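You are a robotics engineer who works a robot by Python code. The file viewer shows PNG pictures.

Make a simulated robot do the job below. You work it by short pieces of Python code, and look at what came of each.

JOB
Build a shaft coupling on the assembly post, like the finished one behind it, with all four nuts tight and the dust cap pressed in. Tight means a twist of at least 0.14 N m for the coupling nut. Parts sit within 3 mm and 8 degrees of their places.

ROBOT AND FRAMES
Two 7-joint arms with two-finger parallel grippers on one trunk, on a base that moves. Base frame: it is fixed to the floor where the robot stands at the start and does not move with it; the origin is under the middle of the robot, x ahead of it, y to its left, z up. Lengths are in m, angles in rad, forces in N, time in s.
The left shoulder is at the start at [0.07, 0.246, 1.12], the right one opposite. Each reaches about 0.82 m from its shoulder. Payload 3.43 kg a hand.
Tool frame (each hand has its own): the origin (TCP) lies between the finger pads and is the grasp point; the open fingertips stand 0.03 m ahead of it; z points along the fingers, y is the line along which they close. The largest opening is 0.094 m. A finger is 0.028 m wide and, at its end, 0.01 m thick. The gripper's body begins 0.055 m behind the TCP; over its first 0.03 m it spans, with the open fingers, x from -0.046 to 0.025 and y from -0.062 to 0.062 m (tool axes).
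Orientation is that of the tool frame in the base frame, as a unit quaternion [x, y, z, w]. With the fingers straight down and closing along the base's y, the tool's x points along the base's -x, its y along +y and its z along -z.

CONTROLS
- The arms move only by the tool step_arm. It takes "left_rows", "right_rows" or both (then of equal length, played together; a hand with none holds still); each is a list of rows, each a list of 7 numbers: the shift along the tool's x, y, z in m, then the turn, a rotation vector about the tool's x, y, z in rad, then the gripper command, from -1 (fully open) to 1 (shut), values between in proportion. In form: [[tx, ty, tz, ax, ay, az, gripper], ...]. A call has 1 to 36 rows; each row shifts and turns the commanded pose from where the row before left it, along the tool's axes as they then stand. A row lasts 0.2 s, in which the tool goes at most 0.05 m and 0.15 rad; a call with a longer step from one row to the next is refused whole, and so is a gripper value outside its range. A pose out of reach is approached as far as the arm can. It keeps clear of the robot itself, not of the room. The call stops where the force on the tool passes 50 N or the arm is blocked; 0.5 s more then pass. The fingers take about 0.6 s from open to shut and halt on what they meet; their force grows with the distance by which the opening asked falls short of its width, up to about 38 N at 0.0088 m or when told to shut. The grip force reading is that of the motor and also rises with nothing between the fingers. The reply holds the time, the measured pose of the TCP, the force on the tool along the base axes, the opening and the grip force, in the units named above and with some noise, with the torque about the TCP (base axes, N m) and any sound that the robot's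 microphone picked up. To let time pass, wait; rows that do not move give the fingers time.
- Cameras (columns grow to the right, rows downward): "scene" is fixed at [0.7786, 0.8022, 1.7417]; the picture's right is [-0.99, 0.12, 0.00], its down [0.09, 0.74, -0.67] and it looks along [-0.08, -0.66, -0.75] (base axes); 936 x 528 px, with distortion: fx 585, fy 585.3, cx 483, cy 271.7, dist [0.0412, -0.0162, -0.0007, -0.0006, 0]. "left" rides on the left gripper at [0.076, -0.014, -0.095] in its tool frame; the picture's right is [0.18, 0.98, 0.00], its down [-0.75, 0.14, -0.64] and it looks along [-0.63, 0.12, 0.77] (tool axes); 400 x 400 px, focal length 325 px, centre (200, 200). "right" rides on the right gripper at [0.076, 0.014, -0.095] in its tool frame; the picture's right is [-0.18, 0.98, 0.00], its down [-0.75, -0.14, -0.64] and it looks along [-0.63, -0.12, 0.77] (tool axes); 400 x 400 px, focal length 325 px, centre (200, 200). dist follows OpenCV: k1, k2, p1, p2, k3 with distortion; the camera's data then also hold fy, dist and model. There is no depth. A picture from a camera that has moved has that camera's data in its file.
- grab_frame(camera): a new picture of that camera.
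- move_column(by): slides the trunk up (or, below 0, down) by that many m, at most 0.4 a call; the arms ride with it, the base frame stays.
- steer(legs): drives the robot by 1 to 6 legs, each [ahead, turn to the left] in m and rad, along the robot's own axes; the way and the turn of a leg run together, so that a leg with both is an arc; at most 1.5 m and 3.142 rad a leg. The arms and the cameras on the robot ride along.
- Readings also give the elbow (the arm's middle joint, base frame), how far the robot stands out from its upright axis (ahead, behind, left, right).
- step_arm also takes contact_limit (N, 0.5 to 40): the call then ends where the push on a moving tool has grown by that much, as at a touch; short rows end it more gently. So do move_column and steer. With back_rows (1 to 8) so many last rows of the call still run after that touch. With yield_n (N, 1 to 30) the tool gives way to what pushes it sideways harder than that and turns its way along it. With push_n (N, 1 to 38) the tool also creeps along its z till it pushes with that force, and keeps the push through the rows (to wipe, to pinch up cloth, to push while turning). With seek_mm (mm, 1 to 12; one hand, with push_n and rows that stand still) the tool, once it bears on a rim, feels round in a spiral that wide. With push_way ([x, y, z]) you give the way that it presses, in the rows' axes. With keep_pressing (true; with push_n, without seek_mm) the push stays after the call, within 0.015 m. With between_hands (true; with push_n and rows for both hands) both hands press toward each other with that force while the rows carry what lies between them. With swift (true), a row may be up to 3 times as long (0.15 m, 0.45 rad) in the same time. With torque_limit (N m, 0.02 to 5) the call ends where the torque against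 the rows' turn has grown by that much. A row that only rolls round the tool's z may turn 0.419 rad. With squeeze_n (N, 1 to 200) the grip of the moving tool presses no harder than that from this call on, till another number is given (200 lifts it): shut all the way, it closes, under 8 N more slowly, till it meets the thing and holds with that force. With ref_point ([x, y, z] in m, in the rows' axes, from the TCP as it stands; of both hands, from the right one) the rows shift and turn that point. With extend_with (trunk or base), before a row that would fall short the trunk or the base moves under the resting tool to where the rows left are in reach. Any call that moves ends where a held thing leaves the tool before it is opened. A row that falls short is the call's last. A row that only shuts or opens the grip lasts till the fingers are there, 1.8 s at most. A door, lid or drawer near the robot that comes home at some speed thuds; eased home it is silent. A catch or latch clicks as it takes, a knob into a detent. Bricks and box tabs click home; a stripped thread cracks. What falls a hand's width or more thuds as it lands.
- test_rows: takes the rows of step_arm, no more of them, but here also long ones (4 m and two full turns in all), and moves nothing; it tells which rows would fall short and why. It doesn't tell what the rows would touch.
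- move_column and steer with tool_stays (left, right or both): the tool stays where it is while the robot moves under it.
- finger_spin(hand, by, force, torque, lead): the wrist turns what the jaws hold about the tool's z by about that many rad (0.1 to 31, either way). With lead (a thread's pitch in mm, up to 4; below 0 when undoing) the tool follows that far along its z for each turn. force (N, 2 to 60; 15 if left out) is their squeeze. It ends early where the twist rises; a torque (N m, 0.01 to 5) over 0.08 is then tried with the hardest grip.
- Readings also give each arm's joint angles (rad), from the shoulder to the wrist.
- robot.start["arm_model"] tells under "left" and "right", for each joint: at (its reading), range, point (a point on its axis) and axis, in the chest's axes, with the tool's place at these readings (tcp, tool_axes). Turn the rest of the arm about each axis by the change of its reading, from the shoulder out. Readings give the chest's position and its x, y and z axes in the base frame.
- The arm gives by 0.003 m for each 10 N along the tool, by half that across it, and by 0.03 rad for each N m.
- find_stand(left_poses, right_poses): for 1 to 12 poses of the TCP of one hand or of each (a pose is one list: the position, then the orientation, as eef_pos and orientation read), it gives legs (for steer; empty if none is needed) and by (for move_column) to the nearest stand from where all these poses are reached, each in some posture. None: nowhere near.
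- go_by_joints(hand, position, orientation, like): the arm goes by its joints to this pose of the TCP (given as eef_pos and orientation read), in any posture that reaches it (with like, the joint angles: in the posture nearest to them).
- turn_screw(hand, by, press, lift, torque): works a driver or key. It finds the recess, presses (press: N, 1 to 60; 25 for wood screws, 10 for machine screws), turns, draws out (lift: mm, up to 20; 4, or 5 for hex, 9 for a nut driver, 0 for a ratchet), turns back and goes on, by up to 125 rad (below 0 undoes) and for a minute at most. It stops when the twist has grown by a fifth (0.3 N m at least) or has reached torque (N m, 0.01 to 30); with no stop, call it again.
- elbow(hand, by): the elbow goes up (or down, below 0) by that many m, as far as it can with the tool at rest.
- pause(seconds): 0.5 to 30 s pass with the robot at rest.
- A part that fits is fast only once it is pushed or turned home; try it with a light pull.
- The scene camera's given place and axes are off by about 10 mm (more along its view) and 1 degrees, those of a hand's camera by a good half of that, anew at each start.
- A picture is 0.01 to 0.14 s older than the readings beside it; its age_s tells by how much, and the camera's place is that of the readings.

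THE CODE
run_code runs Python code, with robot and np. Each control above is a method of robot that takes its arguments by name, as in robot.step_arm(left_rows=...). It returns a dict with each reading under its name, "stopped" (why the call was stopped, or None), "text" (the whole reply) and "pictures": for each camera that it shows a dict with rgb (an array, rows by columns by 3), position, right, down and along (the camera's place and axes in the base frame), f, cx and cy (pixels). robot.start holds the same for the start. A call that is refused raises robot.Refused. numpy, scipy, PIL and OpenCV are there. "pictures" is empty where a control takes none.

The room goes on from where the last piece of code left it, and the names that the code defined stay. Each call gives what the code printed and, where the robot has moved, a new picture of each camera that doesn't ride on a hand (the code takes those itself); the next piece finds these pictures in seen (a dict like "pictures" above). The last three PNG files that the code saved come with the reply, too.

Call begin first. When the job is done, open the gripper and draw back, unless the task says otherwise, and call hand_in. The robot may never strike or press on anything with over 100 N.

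Request:
begin()

```text
The code runs in /workdir/runs/start0.
time_s: 0.0
left_eef_pos: [0.5044, 0.3015, 1.2134]
left_orientation: [-0.001, 1.0, 0.0, 0.001]
left_force: [0.1, 0.1, 0.4]
left_wrist_torque: [0.03, 0.0, -0.03]
left_finger_gap: 0.0938
left_grip_force: 0.1
left_joint angles: [2.889, 0.017, -0.138, 1.372, 0.597, -1.834, 0.44]
left_elbow: [0.171, 0.2554, 1.3942]
right_eef_pos: [0.4806, -0.1392, 1.202]
right_orientation: [-0.001, 1.0, 0.0, -0.001]
right_force: [-0.1, -0.3, 0.3]
right_wrist_torque: [0.03, -0.02, -0.03]
right_finger_gap: 0.0942
right_grip_force: 0.0
right_joint angles: [2.864, 0.157, 0.473, 1.47, 0.3, -1.801, 1.011]
right_elbow: [0.1733, -0.2758, 1.39]
trunk travel left (down, up): [-0.7, 0.14]
robot x, y, heading: [-0.0034, -0.0015, -0.003]
stands out: [0.559, 0.272, 0.363, 0.347]
chest position: [0.0002, -0.0003, 1.1197]
chest axes: [[1.0, 0.0, -0.0001], [0.0, 1.0, 0.0], [0.0001, 0.0, 1.0]]
at 0 s; pictures: scene
```

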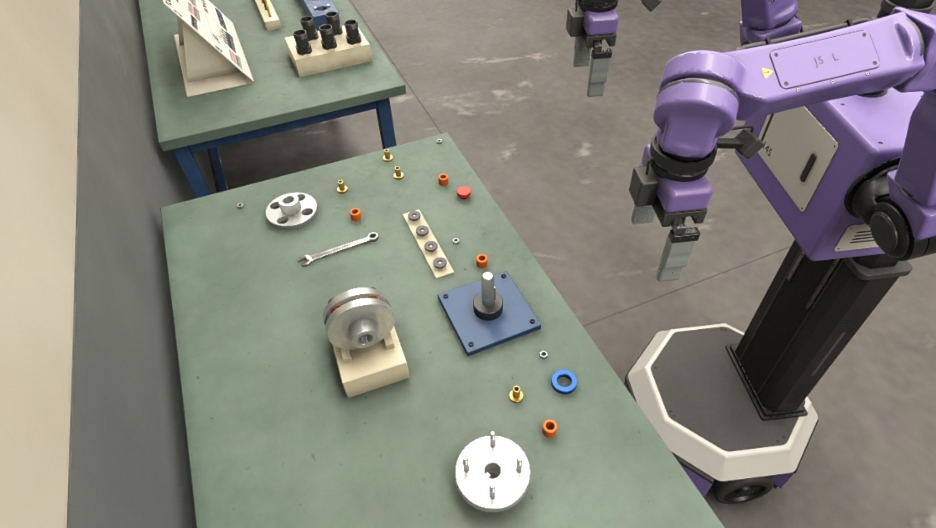

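```python
import numpy as np, cv2, json
from PIL import Image
print(robot.start.keys())
print(robot.start['arm_model'])
p=robot.start['pictures']['scene']; print({k:v for k,v in p.items() if k!='rgb'})
Image.fromarray(p['rgb']).crop((200,110,620,528)).resize((1260,1254),Image.LANCZOS).save('a.png')
for c in ['left','right']:
    r=robot.grab_frame(camera=c)
    q=r['pictures'][c]; print({k:v for k,v in q.items() if k!='rgb'})
    Image.fromarray(q['rgb']).resize((800,800),Image.LANCZOS).save(c+'.png')
print(r['text'])
```

```text
dict_keys(['stopped', 'text', 'time_s', 'left_eef_pos', 'left_orientation', 'left_force', 'left_wrist_torque', 'left_finger_gap', 'left_grip_force', 'left_joint angles', 'left_elbow', 'right_eef_pos', 'right_orientation', 'right_force', 'right_wrist_torque', 'right_finger_gap', 'right_grip_force', 'right_joint angles', 'right_elbow', 'trunk travel left (down, up)', 'robot x, y, heading', 'stands out', 'chest position', 'chest axes', 'pictures', 'arm_model'])
{'left': {'at': [2.888, 0.01693, -0.13875, 1.37148, 0.59708, -1.83486, 0.4393], 'range': [[-1.15192, 2.96706], [-0.40143, 2.56563], [-2.56563, 2.56563], [0.03491, 2.51327], [-2.86234, 2.86234], [-2.86234, 2.86234], [-3.00197, 3.00197]], 'point': [[0.0699, 0.177, 0.0001], [0.0699, 0.2462, 0.0001], [0.0916, 0.2477, 0.0842], [0.1709, 0.2552, 0.2729], [0.2784, 0.2698, 0.2967], [0.5033, 0.3013, 0.2844], [0.5033, 0.3014, 0.2294]], 'axis': [[0.0, -1.0, 0.0], [-0.9681, 0.0, 0.2507], [-0.2507, -0.0169, -0.9679], [-0.138, 0.9903, 0.0185], [-0.9888, -0.1389, 0.054], [-0.3684, -0.7838, 0.4999], [-0.0003, -0.0002, 1.0]], 'slides': [False, False, False, False, False, False, False], 'tcp': [0.5033, 0.3014, 0.0944], 'tool_axes': [[-1.0, 0.0, -0.0003], [0.0, 1.0, 0.0002], [0.0003, 0.0002, -1.0]]}, 'right':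 {'at': [2.86409, 0.15725, 0.47246, 1.46922, 0.30089, -1.80188, 1.01072], 'range': [[-1.15192, 2.96706], [-0.40143, 2.56563], [-2.56563, 2.56563], [0.03491, 2.51327], [-2.86234, 2.86234], [-2.86234, 2.86234], [-3.00197, 3.00197]], 'point': [[0.0699, -0.1771, 0.0001], [0.0699, -0.2463, 0.0001], [0.0933, -0.2599, 0.0826], [0.1741, -0.2783, 0.2699], [0.2757, -0.2382, 0.2901], [0.4801, -0.1401, 0.2724], [0.4801, -0.1401, 0.2174]], 'axis': [[0.0, -1.0, 0.0], [0.9618, 0.0, -0.2738], [0.2704, -0.1566, 0.9499], [-0.3995, 0.8795, 0.2587], [0.8989, 0.4312, -0.078], [0.7337, -0.46, -0.5001], [0.0003, 0.0003, -1.0]], 'slides': [False, False, False, False, False, False, False], 'tcp': [0.4802, -0.14, 0.0824], 'tool_axes': [[-1.0, 0.0002, -0.0003], [0.0002, 1.0, 0.0003], [0.0003, 0.0003, -1.0]]}}
{'position': array([0.7786, 0.8022, 1.7417]), 'right': array([-0.9922,  0.1243,  0.    ]), 'down': array([ 0.0927,  0.7396, -0.6667]), 'along': array([-0.0829, -0.6615, -0.7454]), 'f': 585.0, 'cx': 483.0, 'cy': 271.7, 'fy': 585.3, 'dist': array([ 0.0412, -0.0162, -0.0007, -0.0006,  0.    ]), 'model': 'radial', 'age_s': 0.037}
{'position': array([0.4267, 0.2862, 1.3097]), 'right': array([-0.184 ,  0.9829,  0.001 ]), 'down': array([0.7543, 0.1404, 0.6414]), 'along': array([ 0.6303,  0.1188, -0.7672]), 'f': 325.2, 'cx': 200.0, 'cy': 200.0, 'age_s': 0.04}
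{'position': array([ 0.4036, -0.125 ,  1.2952]), 'right': array([ 1.853e-01,  9.827e-01, -9.000e-04]), 'down': array([ 0.7529, -0.1414,  0.6429]), 'along': array([ 0.6316, -0.1198, -0.766 ]), 'f': 325.2, 'cx': 200.0, 'cy': 200.0, 'age_s': 0.037}
taken
at 0 s; pictures: a.png, left.png, right.png
```

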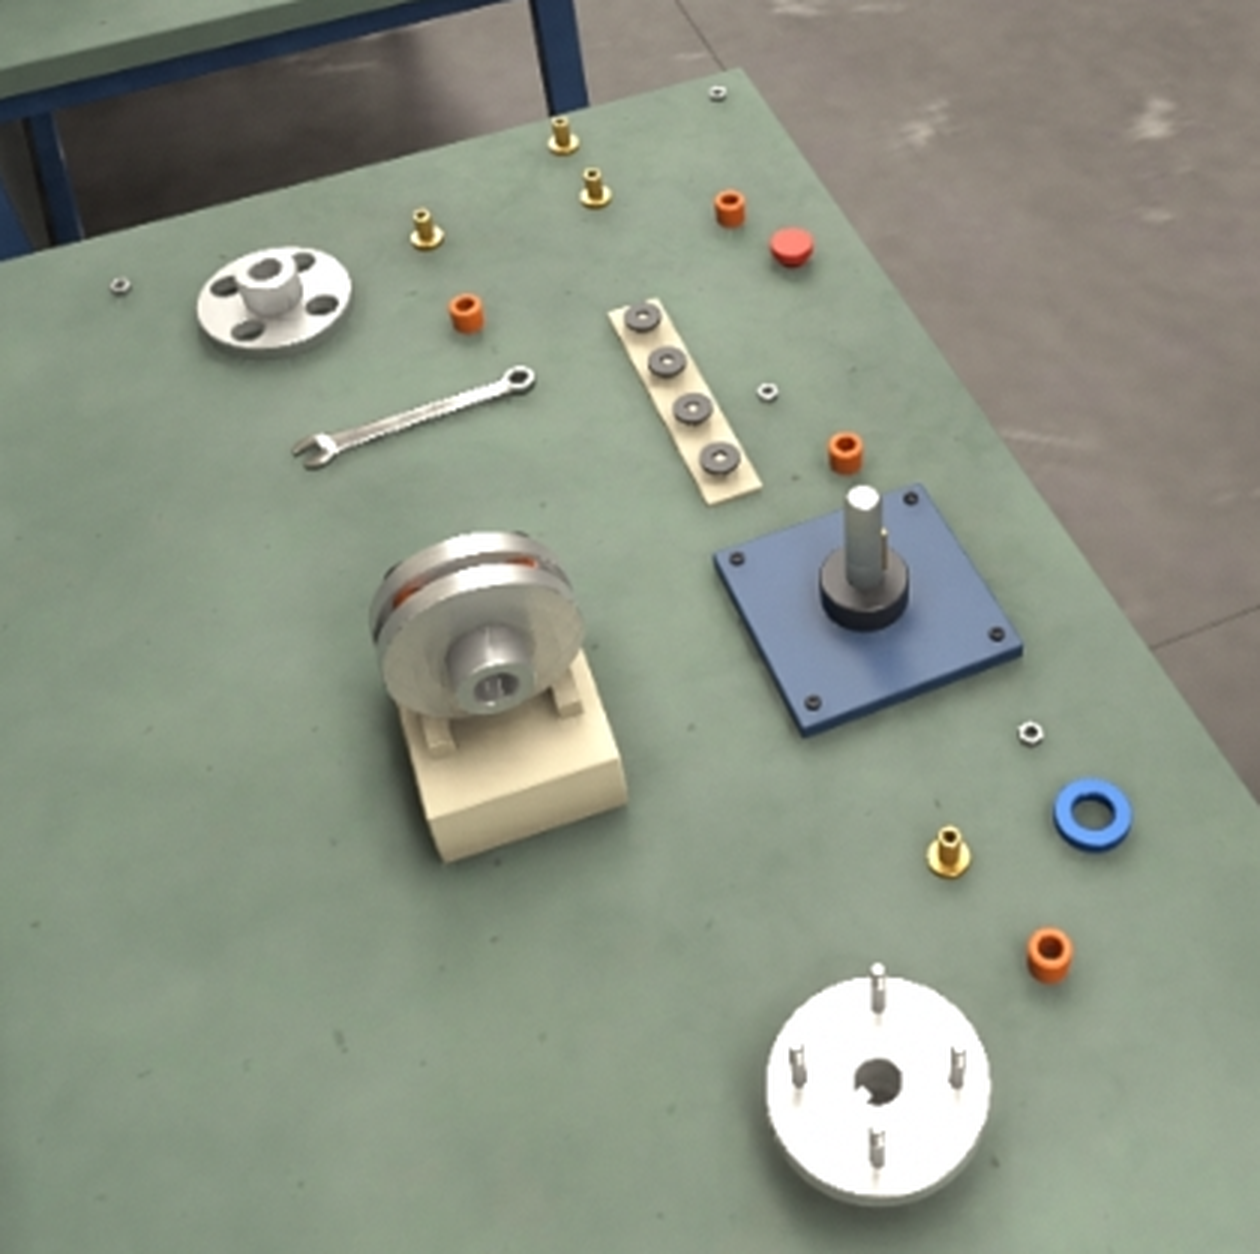

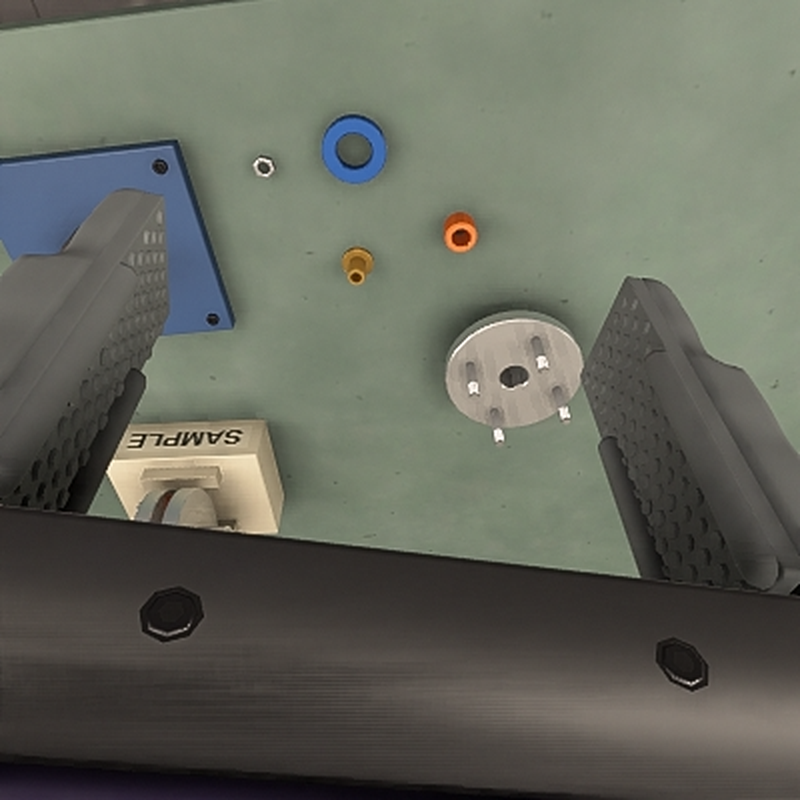

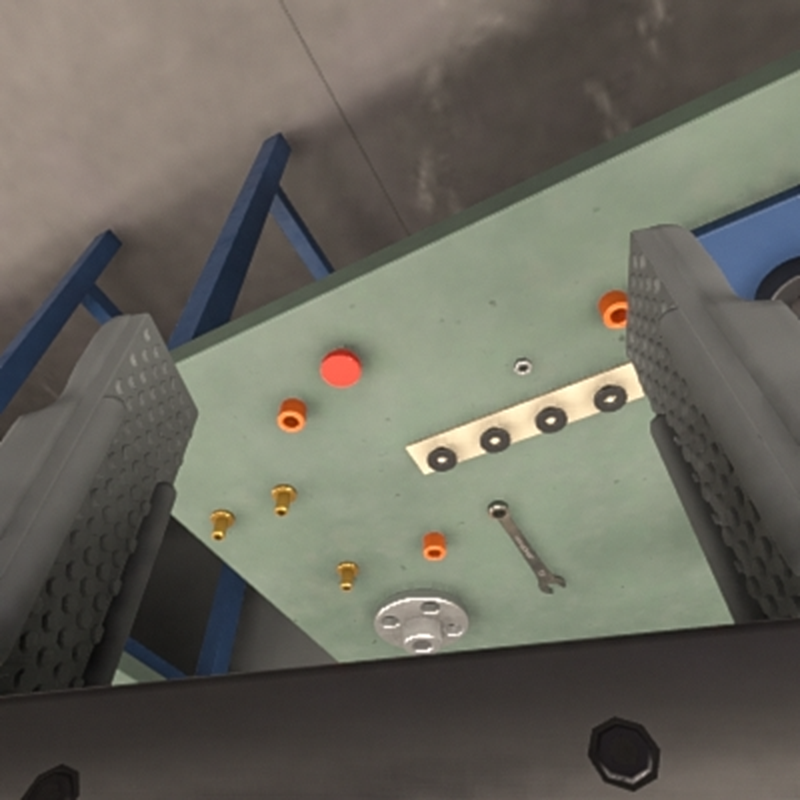

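```python
from scipy.spatial.transform import Rotation as Rot
from scipy.optimize import least_squares
np.set_printoptions(precision=4,suppress=True,linewidth=160)
def ray(p,u,v):
    if 'dist' in p:
        K=np.array([[p['f'],0,p['cx']],[0,p['fy'],p['cy']],[0,0,1]])
        x,y=cv2.undistortPoints(np.array([[[u,v]]],float),K,np.array(p['dist']))[0,0]
    else:
        x,y=(u-p['cx'])/p['f'],(v-p['cy'])/p['f']
    d=np.array(p['along'])+x*np.array(p['right'])+y*np.array(p['down'])
    return np.array(p['position']),d/np.linalg.norm(d)
def onz(p,u,v,z):
    o,d=ray(p,u,v); return o+d*(z-o[2])/d[2]
def proj(p,X):
    X=np.atleast_2d(X)-np.array(p['position'])
    c=np.stack([X@p['right'],X@p['down'],X@p['along']],1)
    if 'dist' in p:
        K=np.array([[p['f'],0,p['cx']],[0,p['fy'],p['cy']],[0,0,1]])
        return cv2.projectPoints(c,np.zeros(3),np.zeros(3),K,np.array(p['dist']))[0][:,0]
    return np.stack([p['cx']+p['f']*c[:,0]/c[:,2],p['cy']+p['f']*c[:,1]/c[:,2]],1)
def tri(obs):
    A=np.zeros((3,3));b=np.zeros(3)
    rs=[ray(*o) for o in obs]
    for o,d in rs:
        M=np.eye(3)-np.outer(d,d);A+=M;b+=M@o
    X=np.linalg.solve(A,b)
    return X,[round(float(np.linalg.norm(np.cross(X-o,d))),4) for o,d in rs]
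S0=robot.start['pictures']['scene']
L0=robot.grab_frame(camera='left')['pictures']['left']
R0=robot.grab_frame(camera='right')['pictures']['right']
def s(u,v): return (S0,200+u/3,110+v/3)
print('ring',tri([s(1092,812),(L0,354/2,150/2)]))
print('nut',tri([s(1030,733),(L0,263/2,167/2)]))
print('platebolt',tri([s(997,634),(L0,160/2,167/2)]))
print('platebolt',tri([s(813,703),(L0,212/2,319/2)]))
print('hub',tri([s(877,1081),(L0,514/2,377/2)]))
print('nut2',tri([s(767,392),(R0,522/2,367/2)]))
print('cap',tri([s(791,242),(R0,341/2,369/2)]))
print('wr',tri([s(519,377),(R0,498/2,510/2)]))
print('washer',tri([s(643,317),(R0,442/2,459/2)]))
```

```text
ring (array([0.5775, 0.2876, 0.8662]), [0.005, 0.005])
nut (array([0.6013, 0.2281, 0.8637]), [0.0051, 0.0051])
platebolt (array([0.6094, 0.1624, 0.8764]), [0.0047, 0.0047])
platebolt (array([0.7271, 0.196 , 0.8722]), [0.0049, 0.0049])
hub (array([0.7233, 0.4402, 0.8935]), [0.0053, 0.0053])
nut2 (array([ 0.7334, -0.0816,  0.863 ]), [0.0093, 0.0093])
cap (array([ 0.6997, -0.2257,  0.876 ]), [0.0083, 0.0083])
wr (array([ 0.9058, -0.1172,  0.8656]), [0.0092, 0.0092])
washer (array([ 0.8156, -0.1602,  0.8741]), [0.0098, 0.0098])
at 0 s; pictures: none, as the robot has not moved
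```

```python
ZT=0.86
items={'nutA':(717,93,.003),'nutB':(120,286,.003),'nutC':(767,392,.003),'nutD':(1030,733,.003),
'sl1':(563,144,.003),'sl2':(595,195,.003),'sl3':(426,237,.003),'sl4':(948,858,.003),
'b1':(730,200,.018),'b2':(466,304,.018),'b3':(846,443,.018),'b4':(1049,945,.018),
'cap':(791,242,.012),'ring':(1092,812,.006),'hubU':(274,298,.01),'hubL':(877,1081,.035),
'w1':(643,317,.012),'w4':(720,459,.012),'post':(864,583,.03),'sample':(490,740,.04),'corner':(740,68,0),'edge2':(1260,797,0),'edge3':(0,258,0)}
P={}
for k,(u,v,h) in items.items():
    P[k]=onz(*s(u,v),ZT+h);print(k,P[k])
print(onz(S0,163,208,ZT),onz(S0,196,527,ZT),onz(S0,722,527,ZT))
print(onz(S0,405,86,ZT),onz(S0,161,142,ZT))
Image.fromarray(S0['rgb']).crop((130,0,420,160)).resize((1160,640),Image.LANCZOS).save('a.png')
Image.fromarray(S0['rgb']).crop((300,260,560,410)).resize((1560,900),Image.LANCZOS).save('b.png')
```

```text
nutA [ 0.7357 -0.4277  0.863 ]
nutB [ 1.1922 -0.2408  0.863 ]
nutC [ 0.7273 -0.0721  0.863 ]
nutD [0.5985 0.2324 0.863 ]
sl1 [ 0.8646 -0.3739  0.863 ]
sl2 [ 0.8409 -0.3057  0.863 ]
sl3 [ 0.9705 -0.2705  0.863 ]
sl4 [0.6605 0.3091 0.863 ]
b1 [ 0.7369 -0.2681  0.878 ]
b2 [ 0.9362 -0.1735  0.878 ]
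b3 [ 0.6798 -0.0023  0.878 ]
b4 [0.6175 0.3757 0.878 ]
cap [ 0.6948 -0.2202  0.872 ]
ring [0.5743 0.2917 0.866 ]
hubU [ 1.0765 -0.2059  0.87  ]
hubL [0.7198 0.4451 0.895 ]
w1 [ 0.8099 -0.1506  0.872 ]
w4 [ 0.7652 -0.0038  0.872 ]
post [0.6848 0.1283 0.89  ]
sample [0.9115 0.2227 0.9   ]
corner [ 0.7134 -0.465   0.86  ]
edge2 [0.4741 0.2902 0.86  ]
edge3 [ 1.2867 -0.2872  0.86  ]
[ 1.3588 -0.2552  0.86  ] [1.1515 0.4577 0.86  ] [0.3997 0.5529 0.86  ]
[ 0.8106 -0.6997  0.86  ] [ 1.4191 -0.5071  0.86  ]
at 0 s; pictures: a.png, b.png
```

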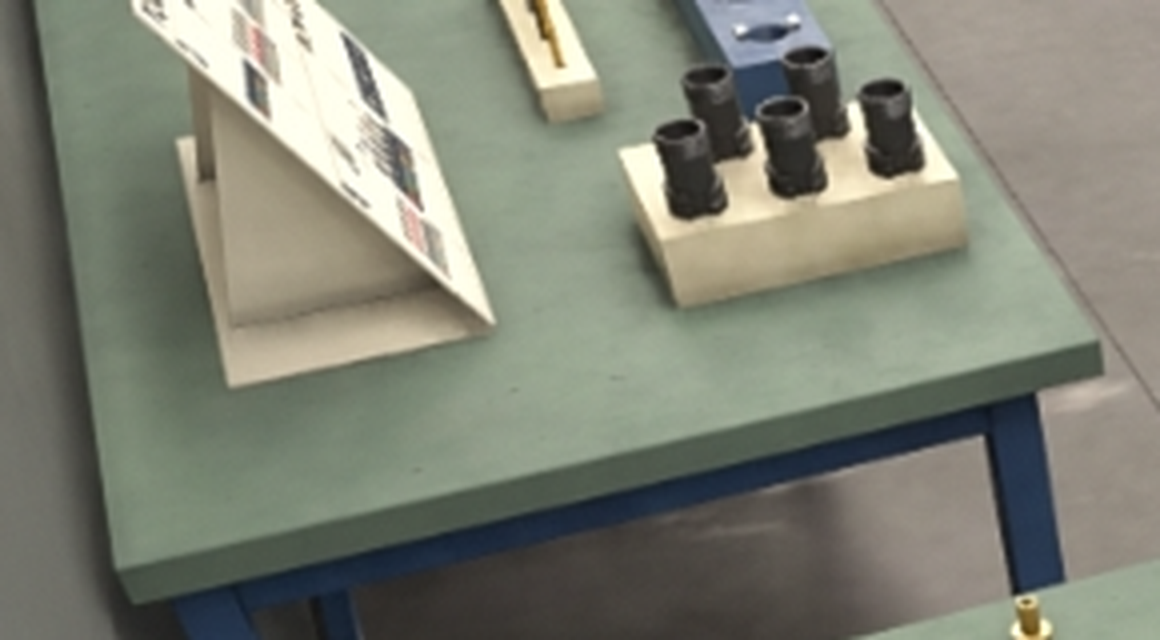

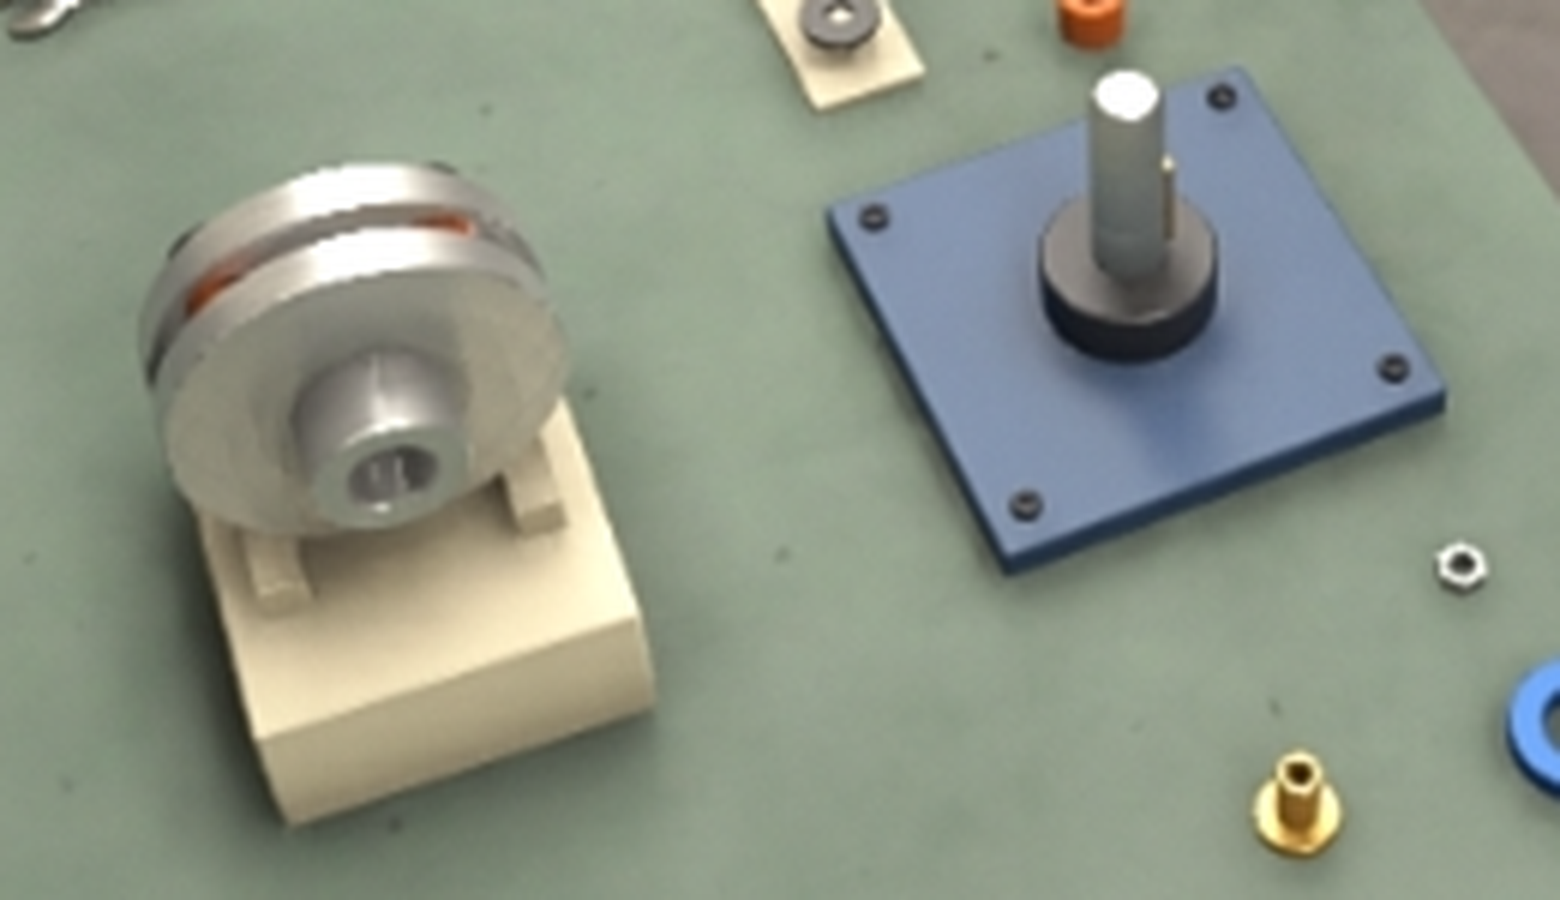

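```python
import time
TH=np.radians(17.1)
EA=np.array([np.cos(TH),np.sin(TH),0]);EB=np.array([-np.sin(TH),np.cos(TH),0]);EZ=np.array([0,0,1.])
def T(a,b,z): return a*EA+b*EB+z*EZ
def toT(p): p=np.array(p);return np.array([p@EA,p@EB,p[2]])
for k in P: print(k,toT(P[k]))
ST={'last':robot.start}
GR={'left':-1,'right':-1}
def upd(r):
    if 'left_eef_pos' in r: ST['last']=r
    return r
def pose(h,r=None):
    r=r or ST['last']
    return np.array(r[h+'_eef_pos']),Rot.from_quat(r[h+'_orientation']).as_matrix()
def Rdown(yaw,pitch=0,roll=0):
    # yaw rel. to the bench (deg); pitch>0 leans fingers forward (away from camera side)
    return Rot.from_euler('z',TH+np.radians(yaw)).as_matrix()@Rot.from_euler('y',-np.radians(pitch)).as_matrix()@Rot.from_euler('x',np.radians(roll)).as_matrix()@np.diag([-1.,1,-1])
def brief(r,h):
    p,R=pose(h,r)
    print(h,'t',r['time_s'],'T',toT(p),'z',R[:,2],'yaw %.1f'%np.degrees(np.arctan2(-R[0,1],R[1,1])-TH),'F',r[h+'_force'],'M',r[h+'_wrist_torque'],'gap',r[h+'_finger_gap'],'gf',r[h+'_grip_force'],'stop',r['stopped'])
r=upd(robot.steer(legs=[[0,-0.19],[0.26,0],[0,0.49]]))
print(r['text']);print(r.keys())
```

```text
nutA [ 0.5774 -0.6251  0.863 ]
nutB [ 1.0687 -0.5808  0.863 ]
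nutC [ 0.6739 -0.2828  0.863 ]
nutD [0.6404 0.0461 0.863 ]
sl1 [ 0.7164 -0.6116  0.863 ]
sl2 [ 0.7138 -0.5395  0.863 ]
sl3 [ 0.8481 -0.5439  0.863 ]
sl4 [0.7222 0.1012 0.863 ]
b1 [ 0.6255 -0.4729  0.878 ]
b2 [ 0.8438 -0.4411  0.878 ]
b3 [ 0.6491 -0.2021  0.878 ]
b4 [0.7007 0.1775 0.878 ]
cap [ 0.5993 -0.4147  0.872 ]
ring [0.6346 0.1099 0.866 ]
hubU [ 0.9684 -0.5133  0.87  ]
hubL [0.8189 0.2137 0.895 ]
w1 [ 0.7298 -0.3821  0.872 ]
w4 [ 0.7302 -0.2286  0.872 ]
post [ 0.6922 -0.0787  0.89  ]
sample [ 0.9367 -0.0552  0.9   ]
corner [ 0.5451 -0.6542  0.86  ]
edge2 [0.5385 0.138  0.86  ]
edge3 [ 1.1453 -0.6528  0.86  ]
time_s: 4.2
left_eef_pos: [0.6456, 0.3884, 1.2158]
left_orientation: [-0.151, 0.988, 0.0, 0.001]
left_force: [0.0, -0.5, -0.3]
left_wrist_torque: [0.01, -0.01, 0.0]
left_finger_gap: 0.0938
left_grip_force: 0.1
left_joint angles: [2.887, 0.017, -0.138, 1.37, 0.597, -1.836, 0.44]
left_elbow: [0.3447, 0.2456, 1.3914]
right_eef_pos: [0.7557, -0.0388, 1.2023]
right_orientation: [-0.152, 0.988, 0.001, 0.0]
right_force: [0.5, 0.2, 0.5]
right_wrist_torque: [0.01, -0.01, 0.01]
right_finger_gap: 0.0942
right_grip_force: 0.1
right_joint angles: [2.864, 0.157, 0.471, 1.468, 0.302, -1.803, 1.011]
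right_elbow: [0.5072, -0.2616, 1.3915]
trunk travel left (down, up): [-0.7, 0.14]
robot x, y, heading: [0.2531, -0.0489, 0.308]
stands out: [0.559, 0.272, 0.363, 0.348]
chest position: [0.2546, -0.0499, 1.1207]
chest axes: [[0.9536, 0.3011, -0.0004], [-0.3011, 0.9536, 0.0008], [0.0006, -0.0007, 1.0]]
dict_keys(['stopped', 'text', 'time_s', 'left_eef_pos', 'left_orientation', 'left_force', 'left_wrist_torque', 'left_finger_gap', 'left_grip_force', 'left_joint angles', 'left_elbow', 'right_eef_pos', 'right_orientation', 'right_force', 'right_wrist_torque', 'right_finger_gap', 'right_grip_force', 'right_joint angles', 'right_elbow', 'trunk travel left (down, up)', 'robot x, y, heading', 'stands out', 'chest position', 'chest axes', 'pictures'])
at 4 s; pictures: scene
```

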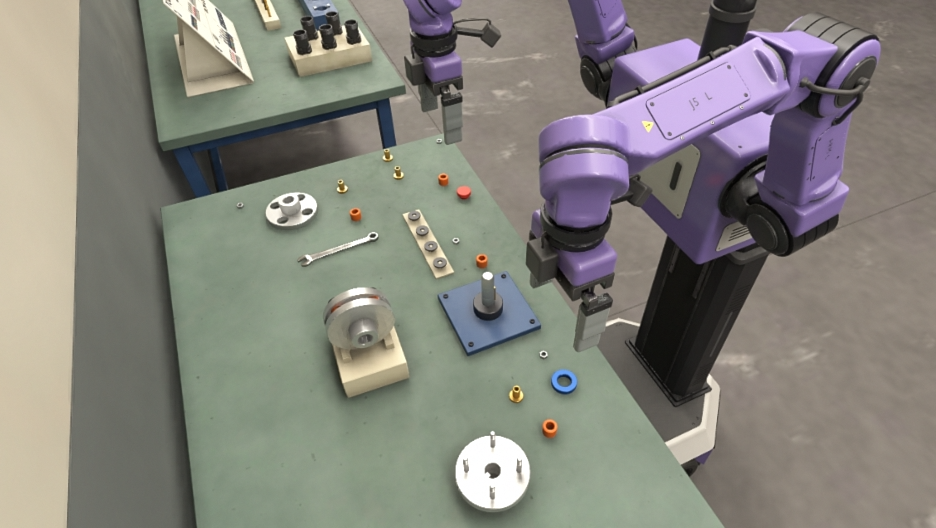

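```python
S1=seen['scene']
def inrobot(p,r):
    A=np.array(r['chest axes']);c=np.array(r['chest position'])
    q=dict(p);q['position']=A@(p['position']-c)
    for k in ['right','down','along']: q[k]=A@p[k]
    return q
a0=inrobot(S0,robot.start);a1=inrobot(S1,r)
print(tri([(a0,820,259),(a1,704,259)]))
print(tri([(a0,804,211),(a1,680,218)]))
print(tri([(a0,836,144),(a1,699,149)]))
print(tri([(a0,760,413),(a1,675,403)]))
print(tri([(a0,728,347),(a1,627,340)]))
im=np.hstack([S0['rgb'][50:450,600:936],S1['rgb'][50:450,520:856]])
Image.fromarray(im).resize((1344,800),Image.LANCZOS).save('a.png')
```

```text
(array([ 0.1062,  0.1746, -0.1357]), [0.0013, 0.0013])
(array([ 0.1465,  0.1301, -0.0588]), [0.0021, 0.0021])
(array([0.1313, 0.1063, 0.0605]), [0.0, 0.0])
(array([ 0.0296,  0.1964, -0.6652]), [0.0001, 0.0001])
(array([-0.0467, -0.0775, -0.7973]), [0.0015, 0.0015])
at 4 s; pictures: a.png
```

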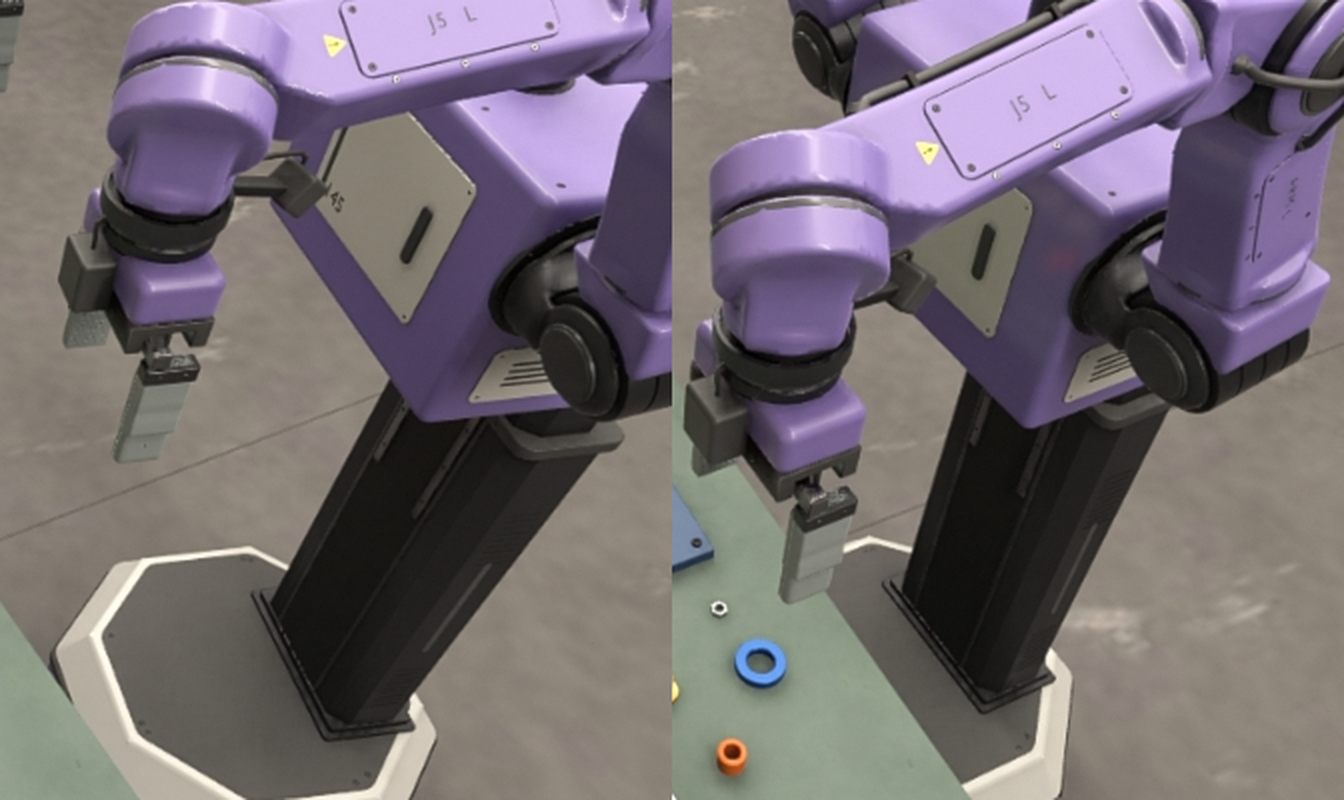

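```python
def base():
    x,y,h=ST['last']['robot x, y, heading'];t=toT([x,y,0]);return t[0],t[1],np.degrees(h-TH)
def drive(a,b):
    a0,b0,h0=base();h0=np.radians(h0)
    d=np.hypot(a-a0,b-b0);ang=np.arctan2(b-b0,a-a0)
    if abs(ang)>np.pi/2: ang=ang-np.sign(ang)*np.pi;d=-d
    r=upd(robot.steer(legs=[[0,float(ang-h0)],[float(d),0],[0,float(-ang)]]));print(r['stopped'],base());return r
r=drive(0.35,-0.19)
brief(r,'left');brief(r,'right')
def mkrows(p0,R0,p1,R1,g,step=0.03,astep=0.12,n=None):
    rv=Rot.from_matrix(R0.T@R1).as_rotvec()
    if n is None: n=int(max(1,np.ceil(np.linalg.norm(p1-p0)/step),np.ceil(np.linalg.norm(rv)/astep)))
    rows=[];R=R0.copy();dR=Rot.from_rotvec(rv/n).as_matrix()
    for i in range(n):
        rows.append([float(x) for x in list(R.T@((p1-p0)/n))+list(rv/n)+[g]]);R=R@dR
    return rows
def step(h,rows,**k):
    r=upd(robot.step_arm(**{h+'_rows':rows},**k));GR[h]=rows[-1][6];return r
def test(h,p,R):
    p0,R0=pose(h)
    return robot.test_rows(**{h+'_rows':mkrows(p0,R0,p,R,GR[h],n=8)})['text']
print(test('left',T(0.85,-0.05,1.08),Rdown(0)))
print(test('right',T(1.069,-0.58,0.9),Rdown(0)))
print(test('right',T(0.692,-0.079,1.0),Rdown(0)))
print(test('left',T(0.692,-0.079,1.0),Rdown(0)))
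```

```text
None (np.float64(0.35503685354427633), np.float64(-0.19030809921120034), np.float64(-0.426928161693047))
left t 8.5 T [0.8616 0.1035 1.2145] z [ 0.0003 -0.002  -1.    ] yaw -0.7 F [0.7, -0.2, -0.7] M [0.03, 0.0, 0.02] gap 0.0938 gf 0.1 stop None
right t 8.5 T [ 0.8333 -0.3375  1.2028] z [ 0.  0. -1.] yaw -0.5 F [0.3, -0.2, -0.1] M [0.03, -0.01, 0.01] gap 0.0942 gf 0.1 stop None
every row is in reach
right hand would fall short: row 8 (row 8: the arm is stretched; short by 0.057 m and 0.0 rad; no clear posture reaches the last pose from here; it does with the base 0.1 m ahead and 0.0 to the left; it does with the tool turned by [0.157, -0.506, 0.0] rad about the base axes; with extend_with the robot looks for a place from which the rows are in reach)
every row is in reach
every row is in reach
at 9 s; pictures: scene
```

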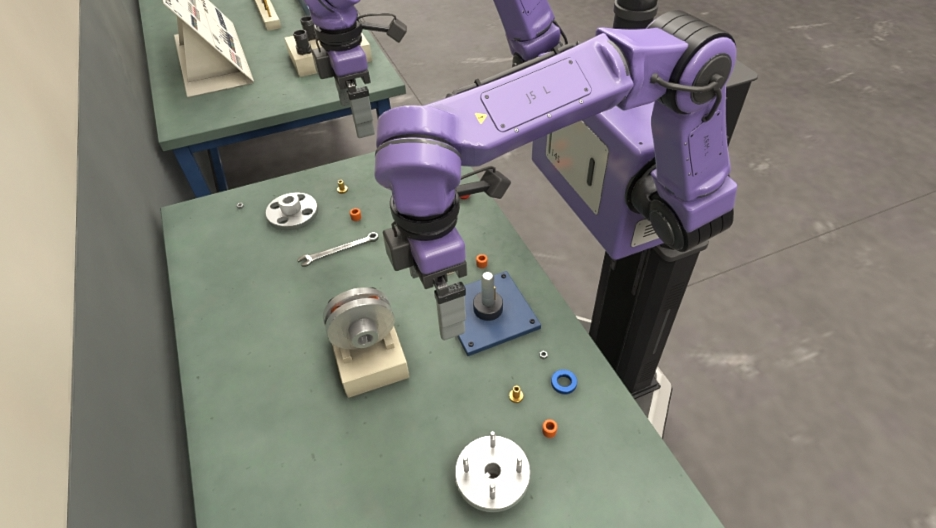

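```python
def goto(h,p,R,g=None,step_=0.03,astep=0.12,tail=0,**k):
    g=GR[h] if g is None else g
    p0,R0=pose(h)
    rows=mkrows(p0,R0,np.array(p,float),R,g,step_,astep)+[[0,0,0,0,0,0,g]]*tail
    for i in range(0,len(rows),36):
        r=step(h,rows[i:i+36],**k)
        if r['stopped']: print('STOP',r['stopped']);break
    return r
PIC={}
def snap(h,name=None,scale=2,crop=None,key=None):
    r=robot.grab_frame(camera=h);q=r['pictures'][h]
    q['tcp']=pose(h) if h!='scene' else None
    if key: PIC[key]=q
    if name: show(q,name,scale,crop)
    return q
def show(q,name,scale=2,crop=None):
    im=Image.fromarray(q['rgb'])
    if crop: im=im.crop(crop)
    im.resize((int(im.width*scale),int(im.height*scale)),Image.BICUBIC).save(name+'.png')
r=goto('left',T(0.87,-0.04,1.10),Rdown(0));brief(r,'left')
q=snap('left','a',2.5,key='s1');print(r['text'])
```

```text
left t 10.5 T [ 0.8699 -0.0385  1.0996] z [-0.0023  0.0017 -1.    ] yaw 0.0 F [-0.7, -0.3, -0.3] M [0.0, -0.01, 0.03] gap 0.0938 gf 0.0 stop None
time_s: 10.5
left_eef_pos: [0.8428, 0.219, 1.0996]
left_orientation: [-0.149, 0.989, 0.001, -0.001]
left_force: [-0.7, -0.3, -0.3]
left_wrist_torque: [0.0, -0.01, 0.03]
left_finger_gap: 0.0938
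left_grip_force: 0.0
left_joint angles: [2.8, -0.18, 0.084, 1.569, 0.562, -1.445, 0.513]
left_elbow: [0.5243, 0.1606, 1.3758]
right_eef_pos: [0.895, -0.0763, 1.2017]
right_orientation: [-0.144, 0.99, 0.0, 0.0]
right_force: [0.7, -0.6, 0.0]
right_wrist_torque: [0.03, -0.02, 0.01]
right_finger_gap: 0.0942
right_grip_force: 0.0
right_joint angles: [2.864, 0.155, 0.471, 1.468, 0.302, -1.801, 1.009]
right_elbow: [0.6377, -0.2926, 1.3905]
left joints allow a turn about the tool's z of: [5.236, -0.698]
trunk travel left (down, up): [-0.7, 0.14]
robot x, y, heading: [0.3953, -0.0775, 0.291]
stands out: [0.572, 0.272, 0.309, 0.347]
chest position: [0.3939, -0.08, 1.1201]
chest axes: [[0.9589, 0.2837, -0.0001], [-0.2837, 0.9589, 0.0001], [0.0001, 0.0, 1.0]]
at 10 s; pictures: scene, a.png
```

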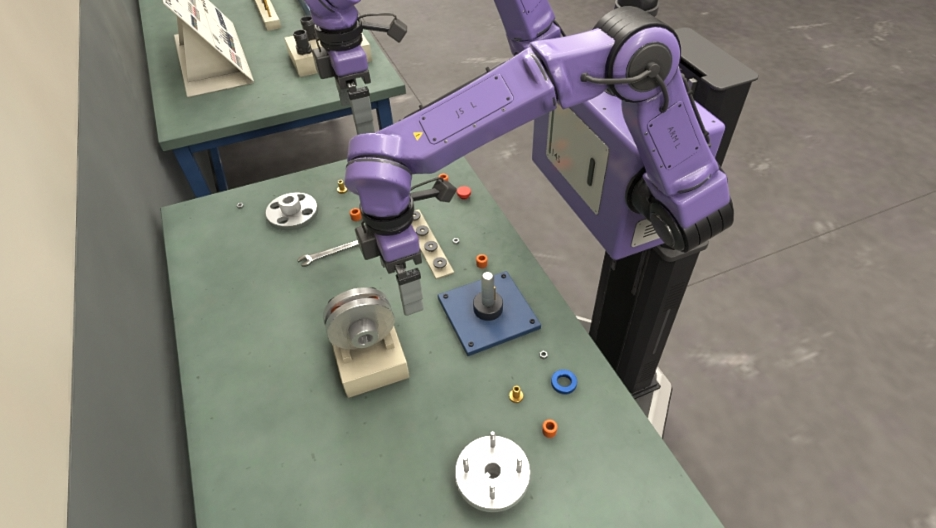

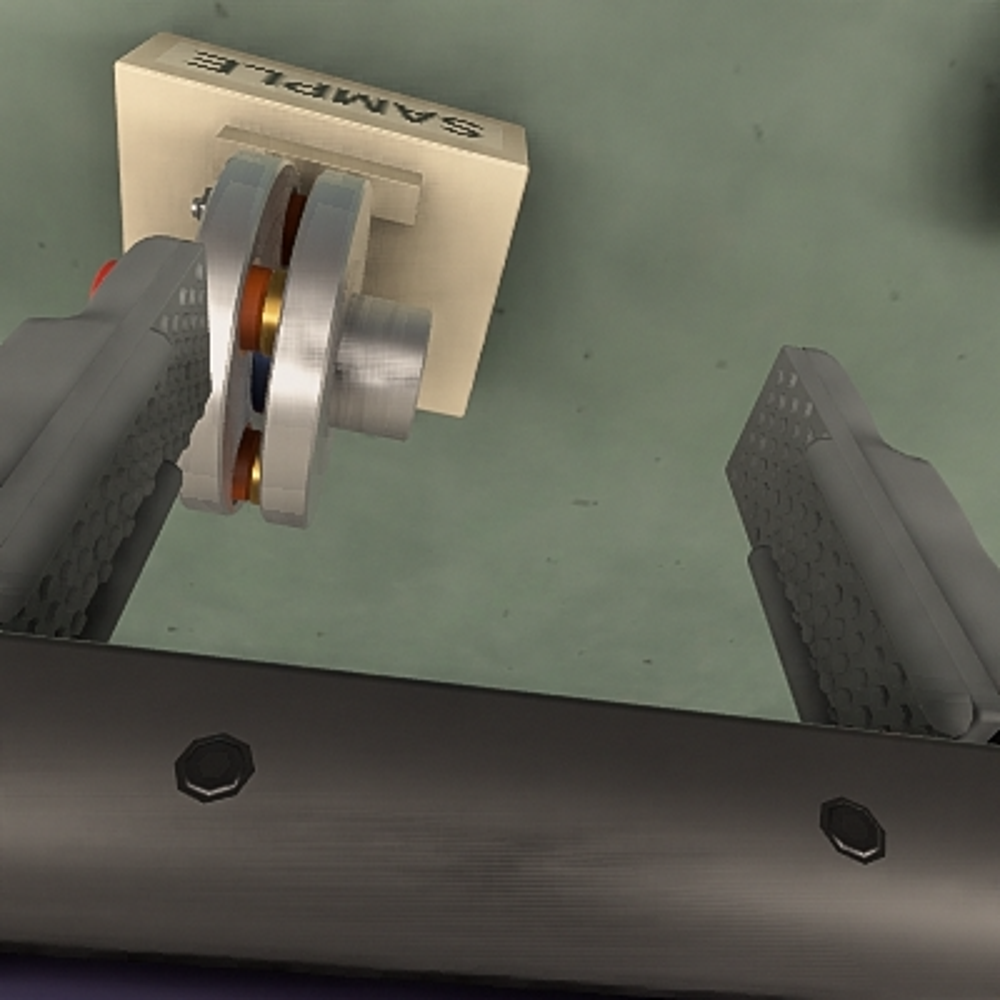

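```python
r=goto('left',T(0.89,-0.065,1.075),Rdown(0));brief(r,'left')
q=snap('left','a',2.5,key='s2')
r=goto('right',T(0.88,-0.30,1.15),Rdown(30));brief(r,'right')
r=goto('left',T(0.80,0.17,1.10),Rdown(0));brief(r,'left')
q=snap('left','c',2.5,key='h1')
print(test('right',T(0.90,-0.165,1.04),Rdown(70)))
```

```text
left t 11.6 T [ 0.8891 -0.0631  1.0754] z [ 0.004   0.0006 -1.    ] yaw -0.1 F [0.0, -0.3, -0.5] M [-0.02, -0.01, -0.03] gap 0.0938 gf 0.1 stop None
right t 13.3 T [ 0.88   -0.3021  1.1493] z [ 0.0018  0.0008 -1.    ] yaw 29.8 F [0.3, -1.0, -0.1] M [0.0, -0.06, -0.03] gap 0.0942 gf 0.1 stop None
left t 15.7 T [0.7999 0.1689 1.1003] z [ 0.0023 -0.0017 -1.    ] yaw -0.1 F [0.6, -0.2, -0.2] M [-0.03, 0.0, 0.03] gap 0.0938 gf 0.0 stop None
every row is in reach
at 16 s; pictures: scene, a.png, c.png
```

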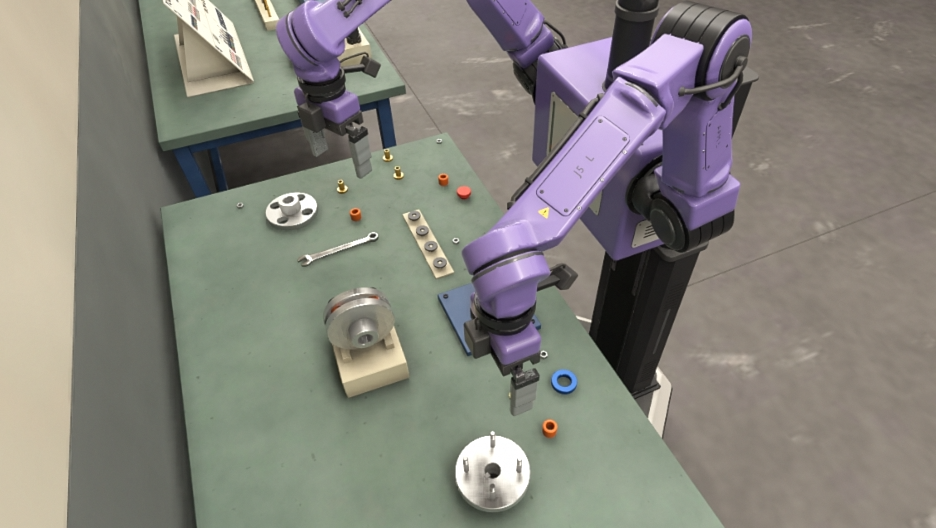

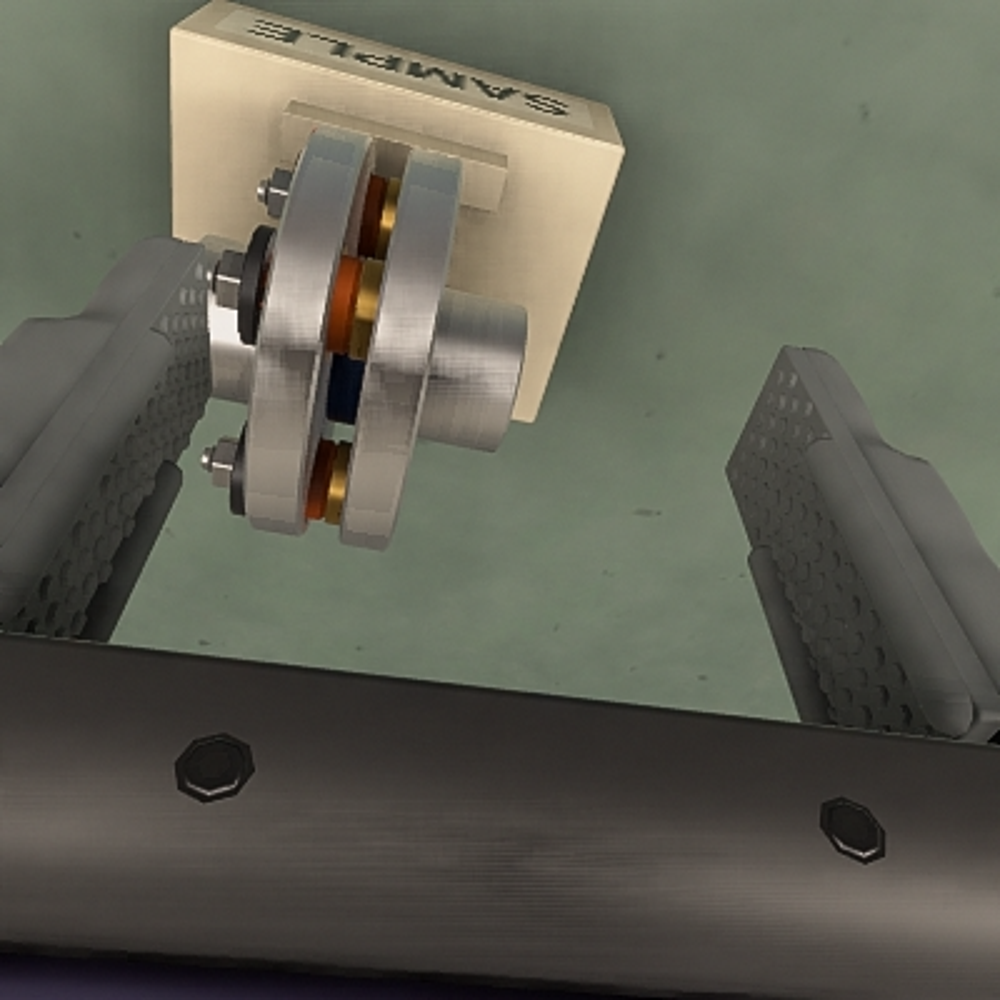

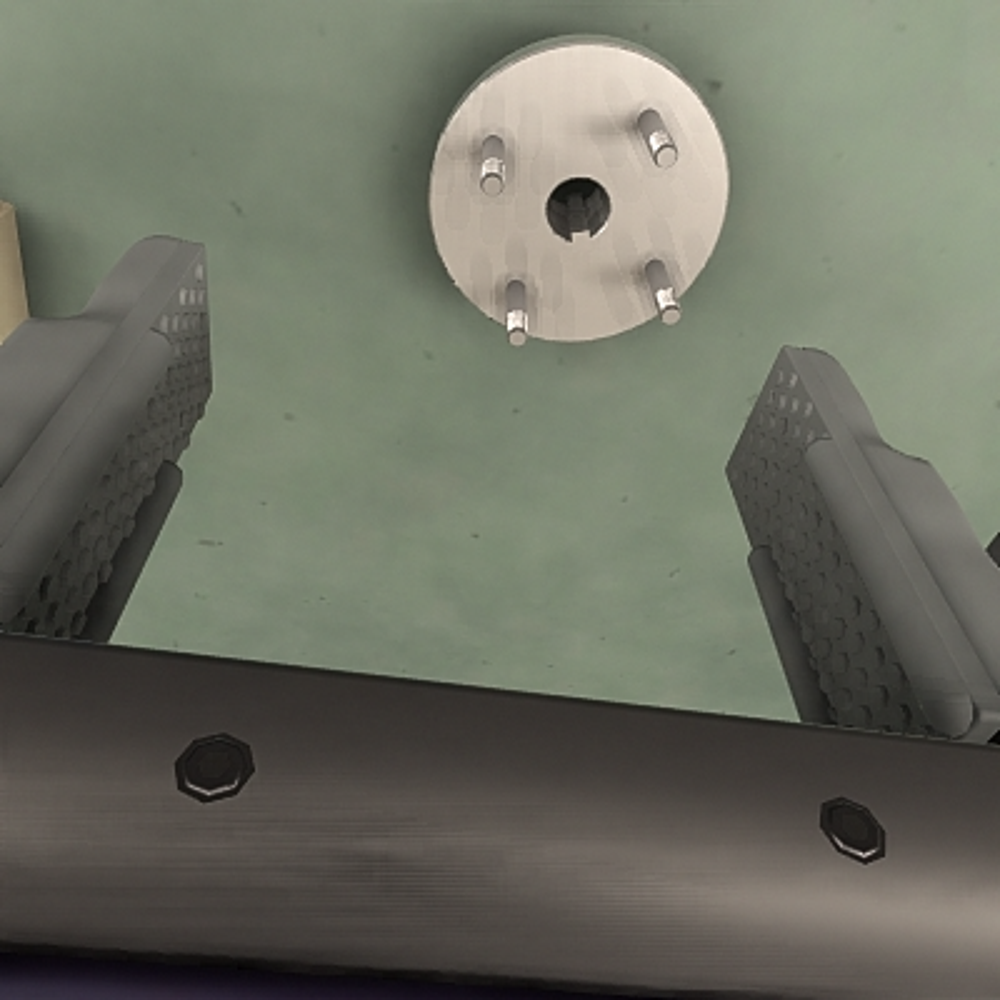

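```python
r=goto('right',T(0.90,-0.165,1.05),Rdown(70));brief(r,'right')
q=snap('right','a',2.5,key='s3')
r=goto('right',T(0.80,-0.20,1.08),Rdown(40));
r=goto('right',T(0.69,-0.10,1.03),Rdown(40));brief(r,'right')
q=snap('right','b',2.5,key='p1')
r=goto('left',T(0.80,0.215,0.99),Rdown(0));brief(r,'left')
q=snap('left','c',2.5,key='h2')
```

```text
right t 17.5 T [ 0.8999 -0.165   1.0494] z [-0.0014  0.0014 -1.    ] yaw 70.1 F [-0.5, -0.2, -0.1] M [0.0, -0.01, -0.01] gap 0.0942 gf 0.0 stop None
right t 20.7 T [ 0.6888 -0.1004  1.0296] z [-0.0016 -0.0054 -1.    ] yaw 40.0 F [0.2, 0.3, 0.7] M [-0.03, -0.04, -0.02] gap 0.0942 gf 0.0 stop None
left t 22.0 T [0.7991 0.2153 0.9906] z [-0.0037 -0.0026 -1.    ] yaw -0.1 F [-0.3, 0.1, 0.5] M [-0.02, 0.01, -0.02] gap 0.0938 gf 0.1 stop None
at 22 s; pictures: scene, a.png, b.png, c.png
```

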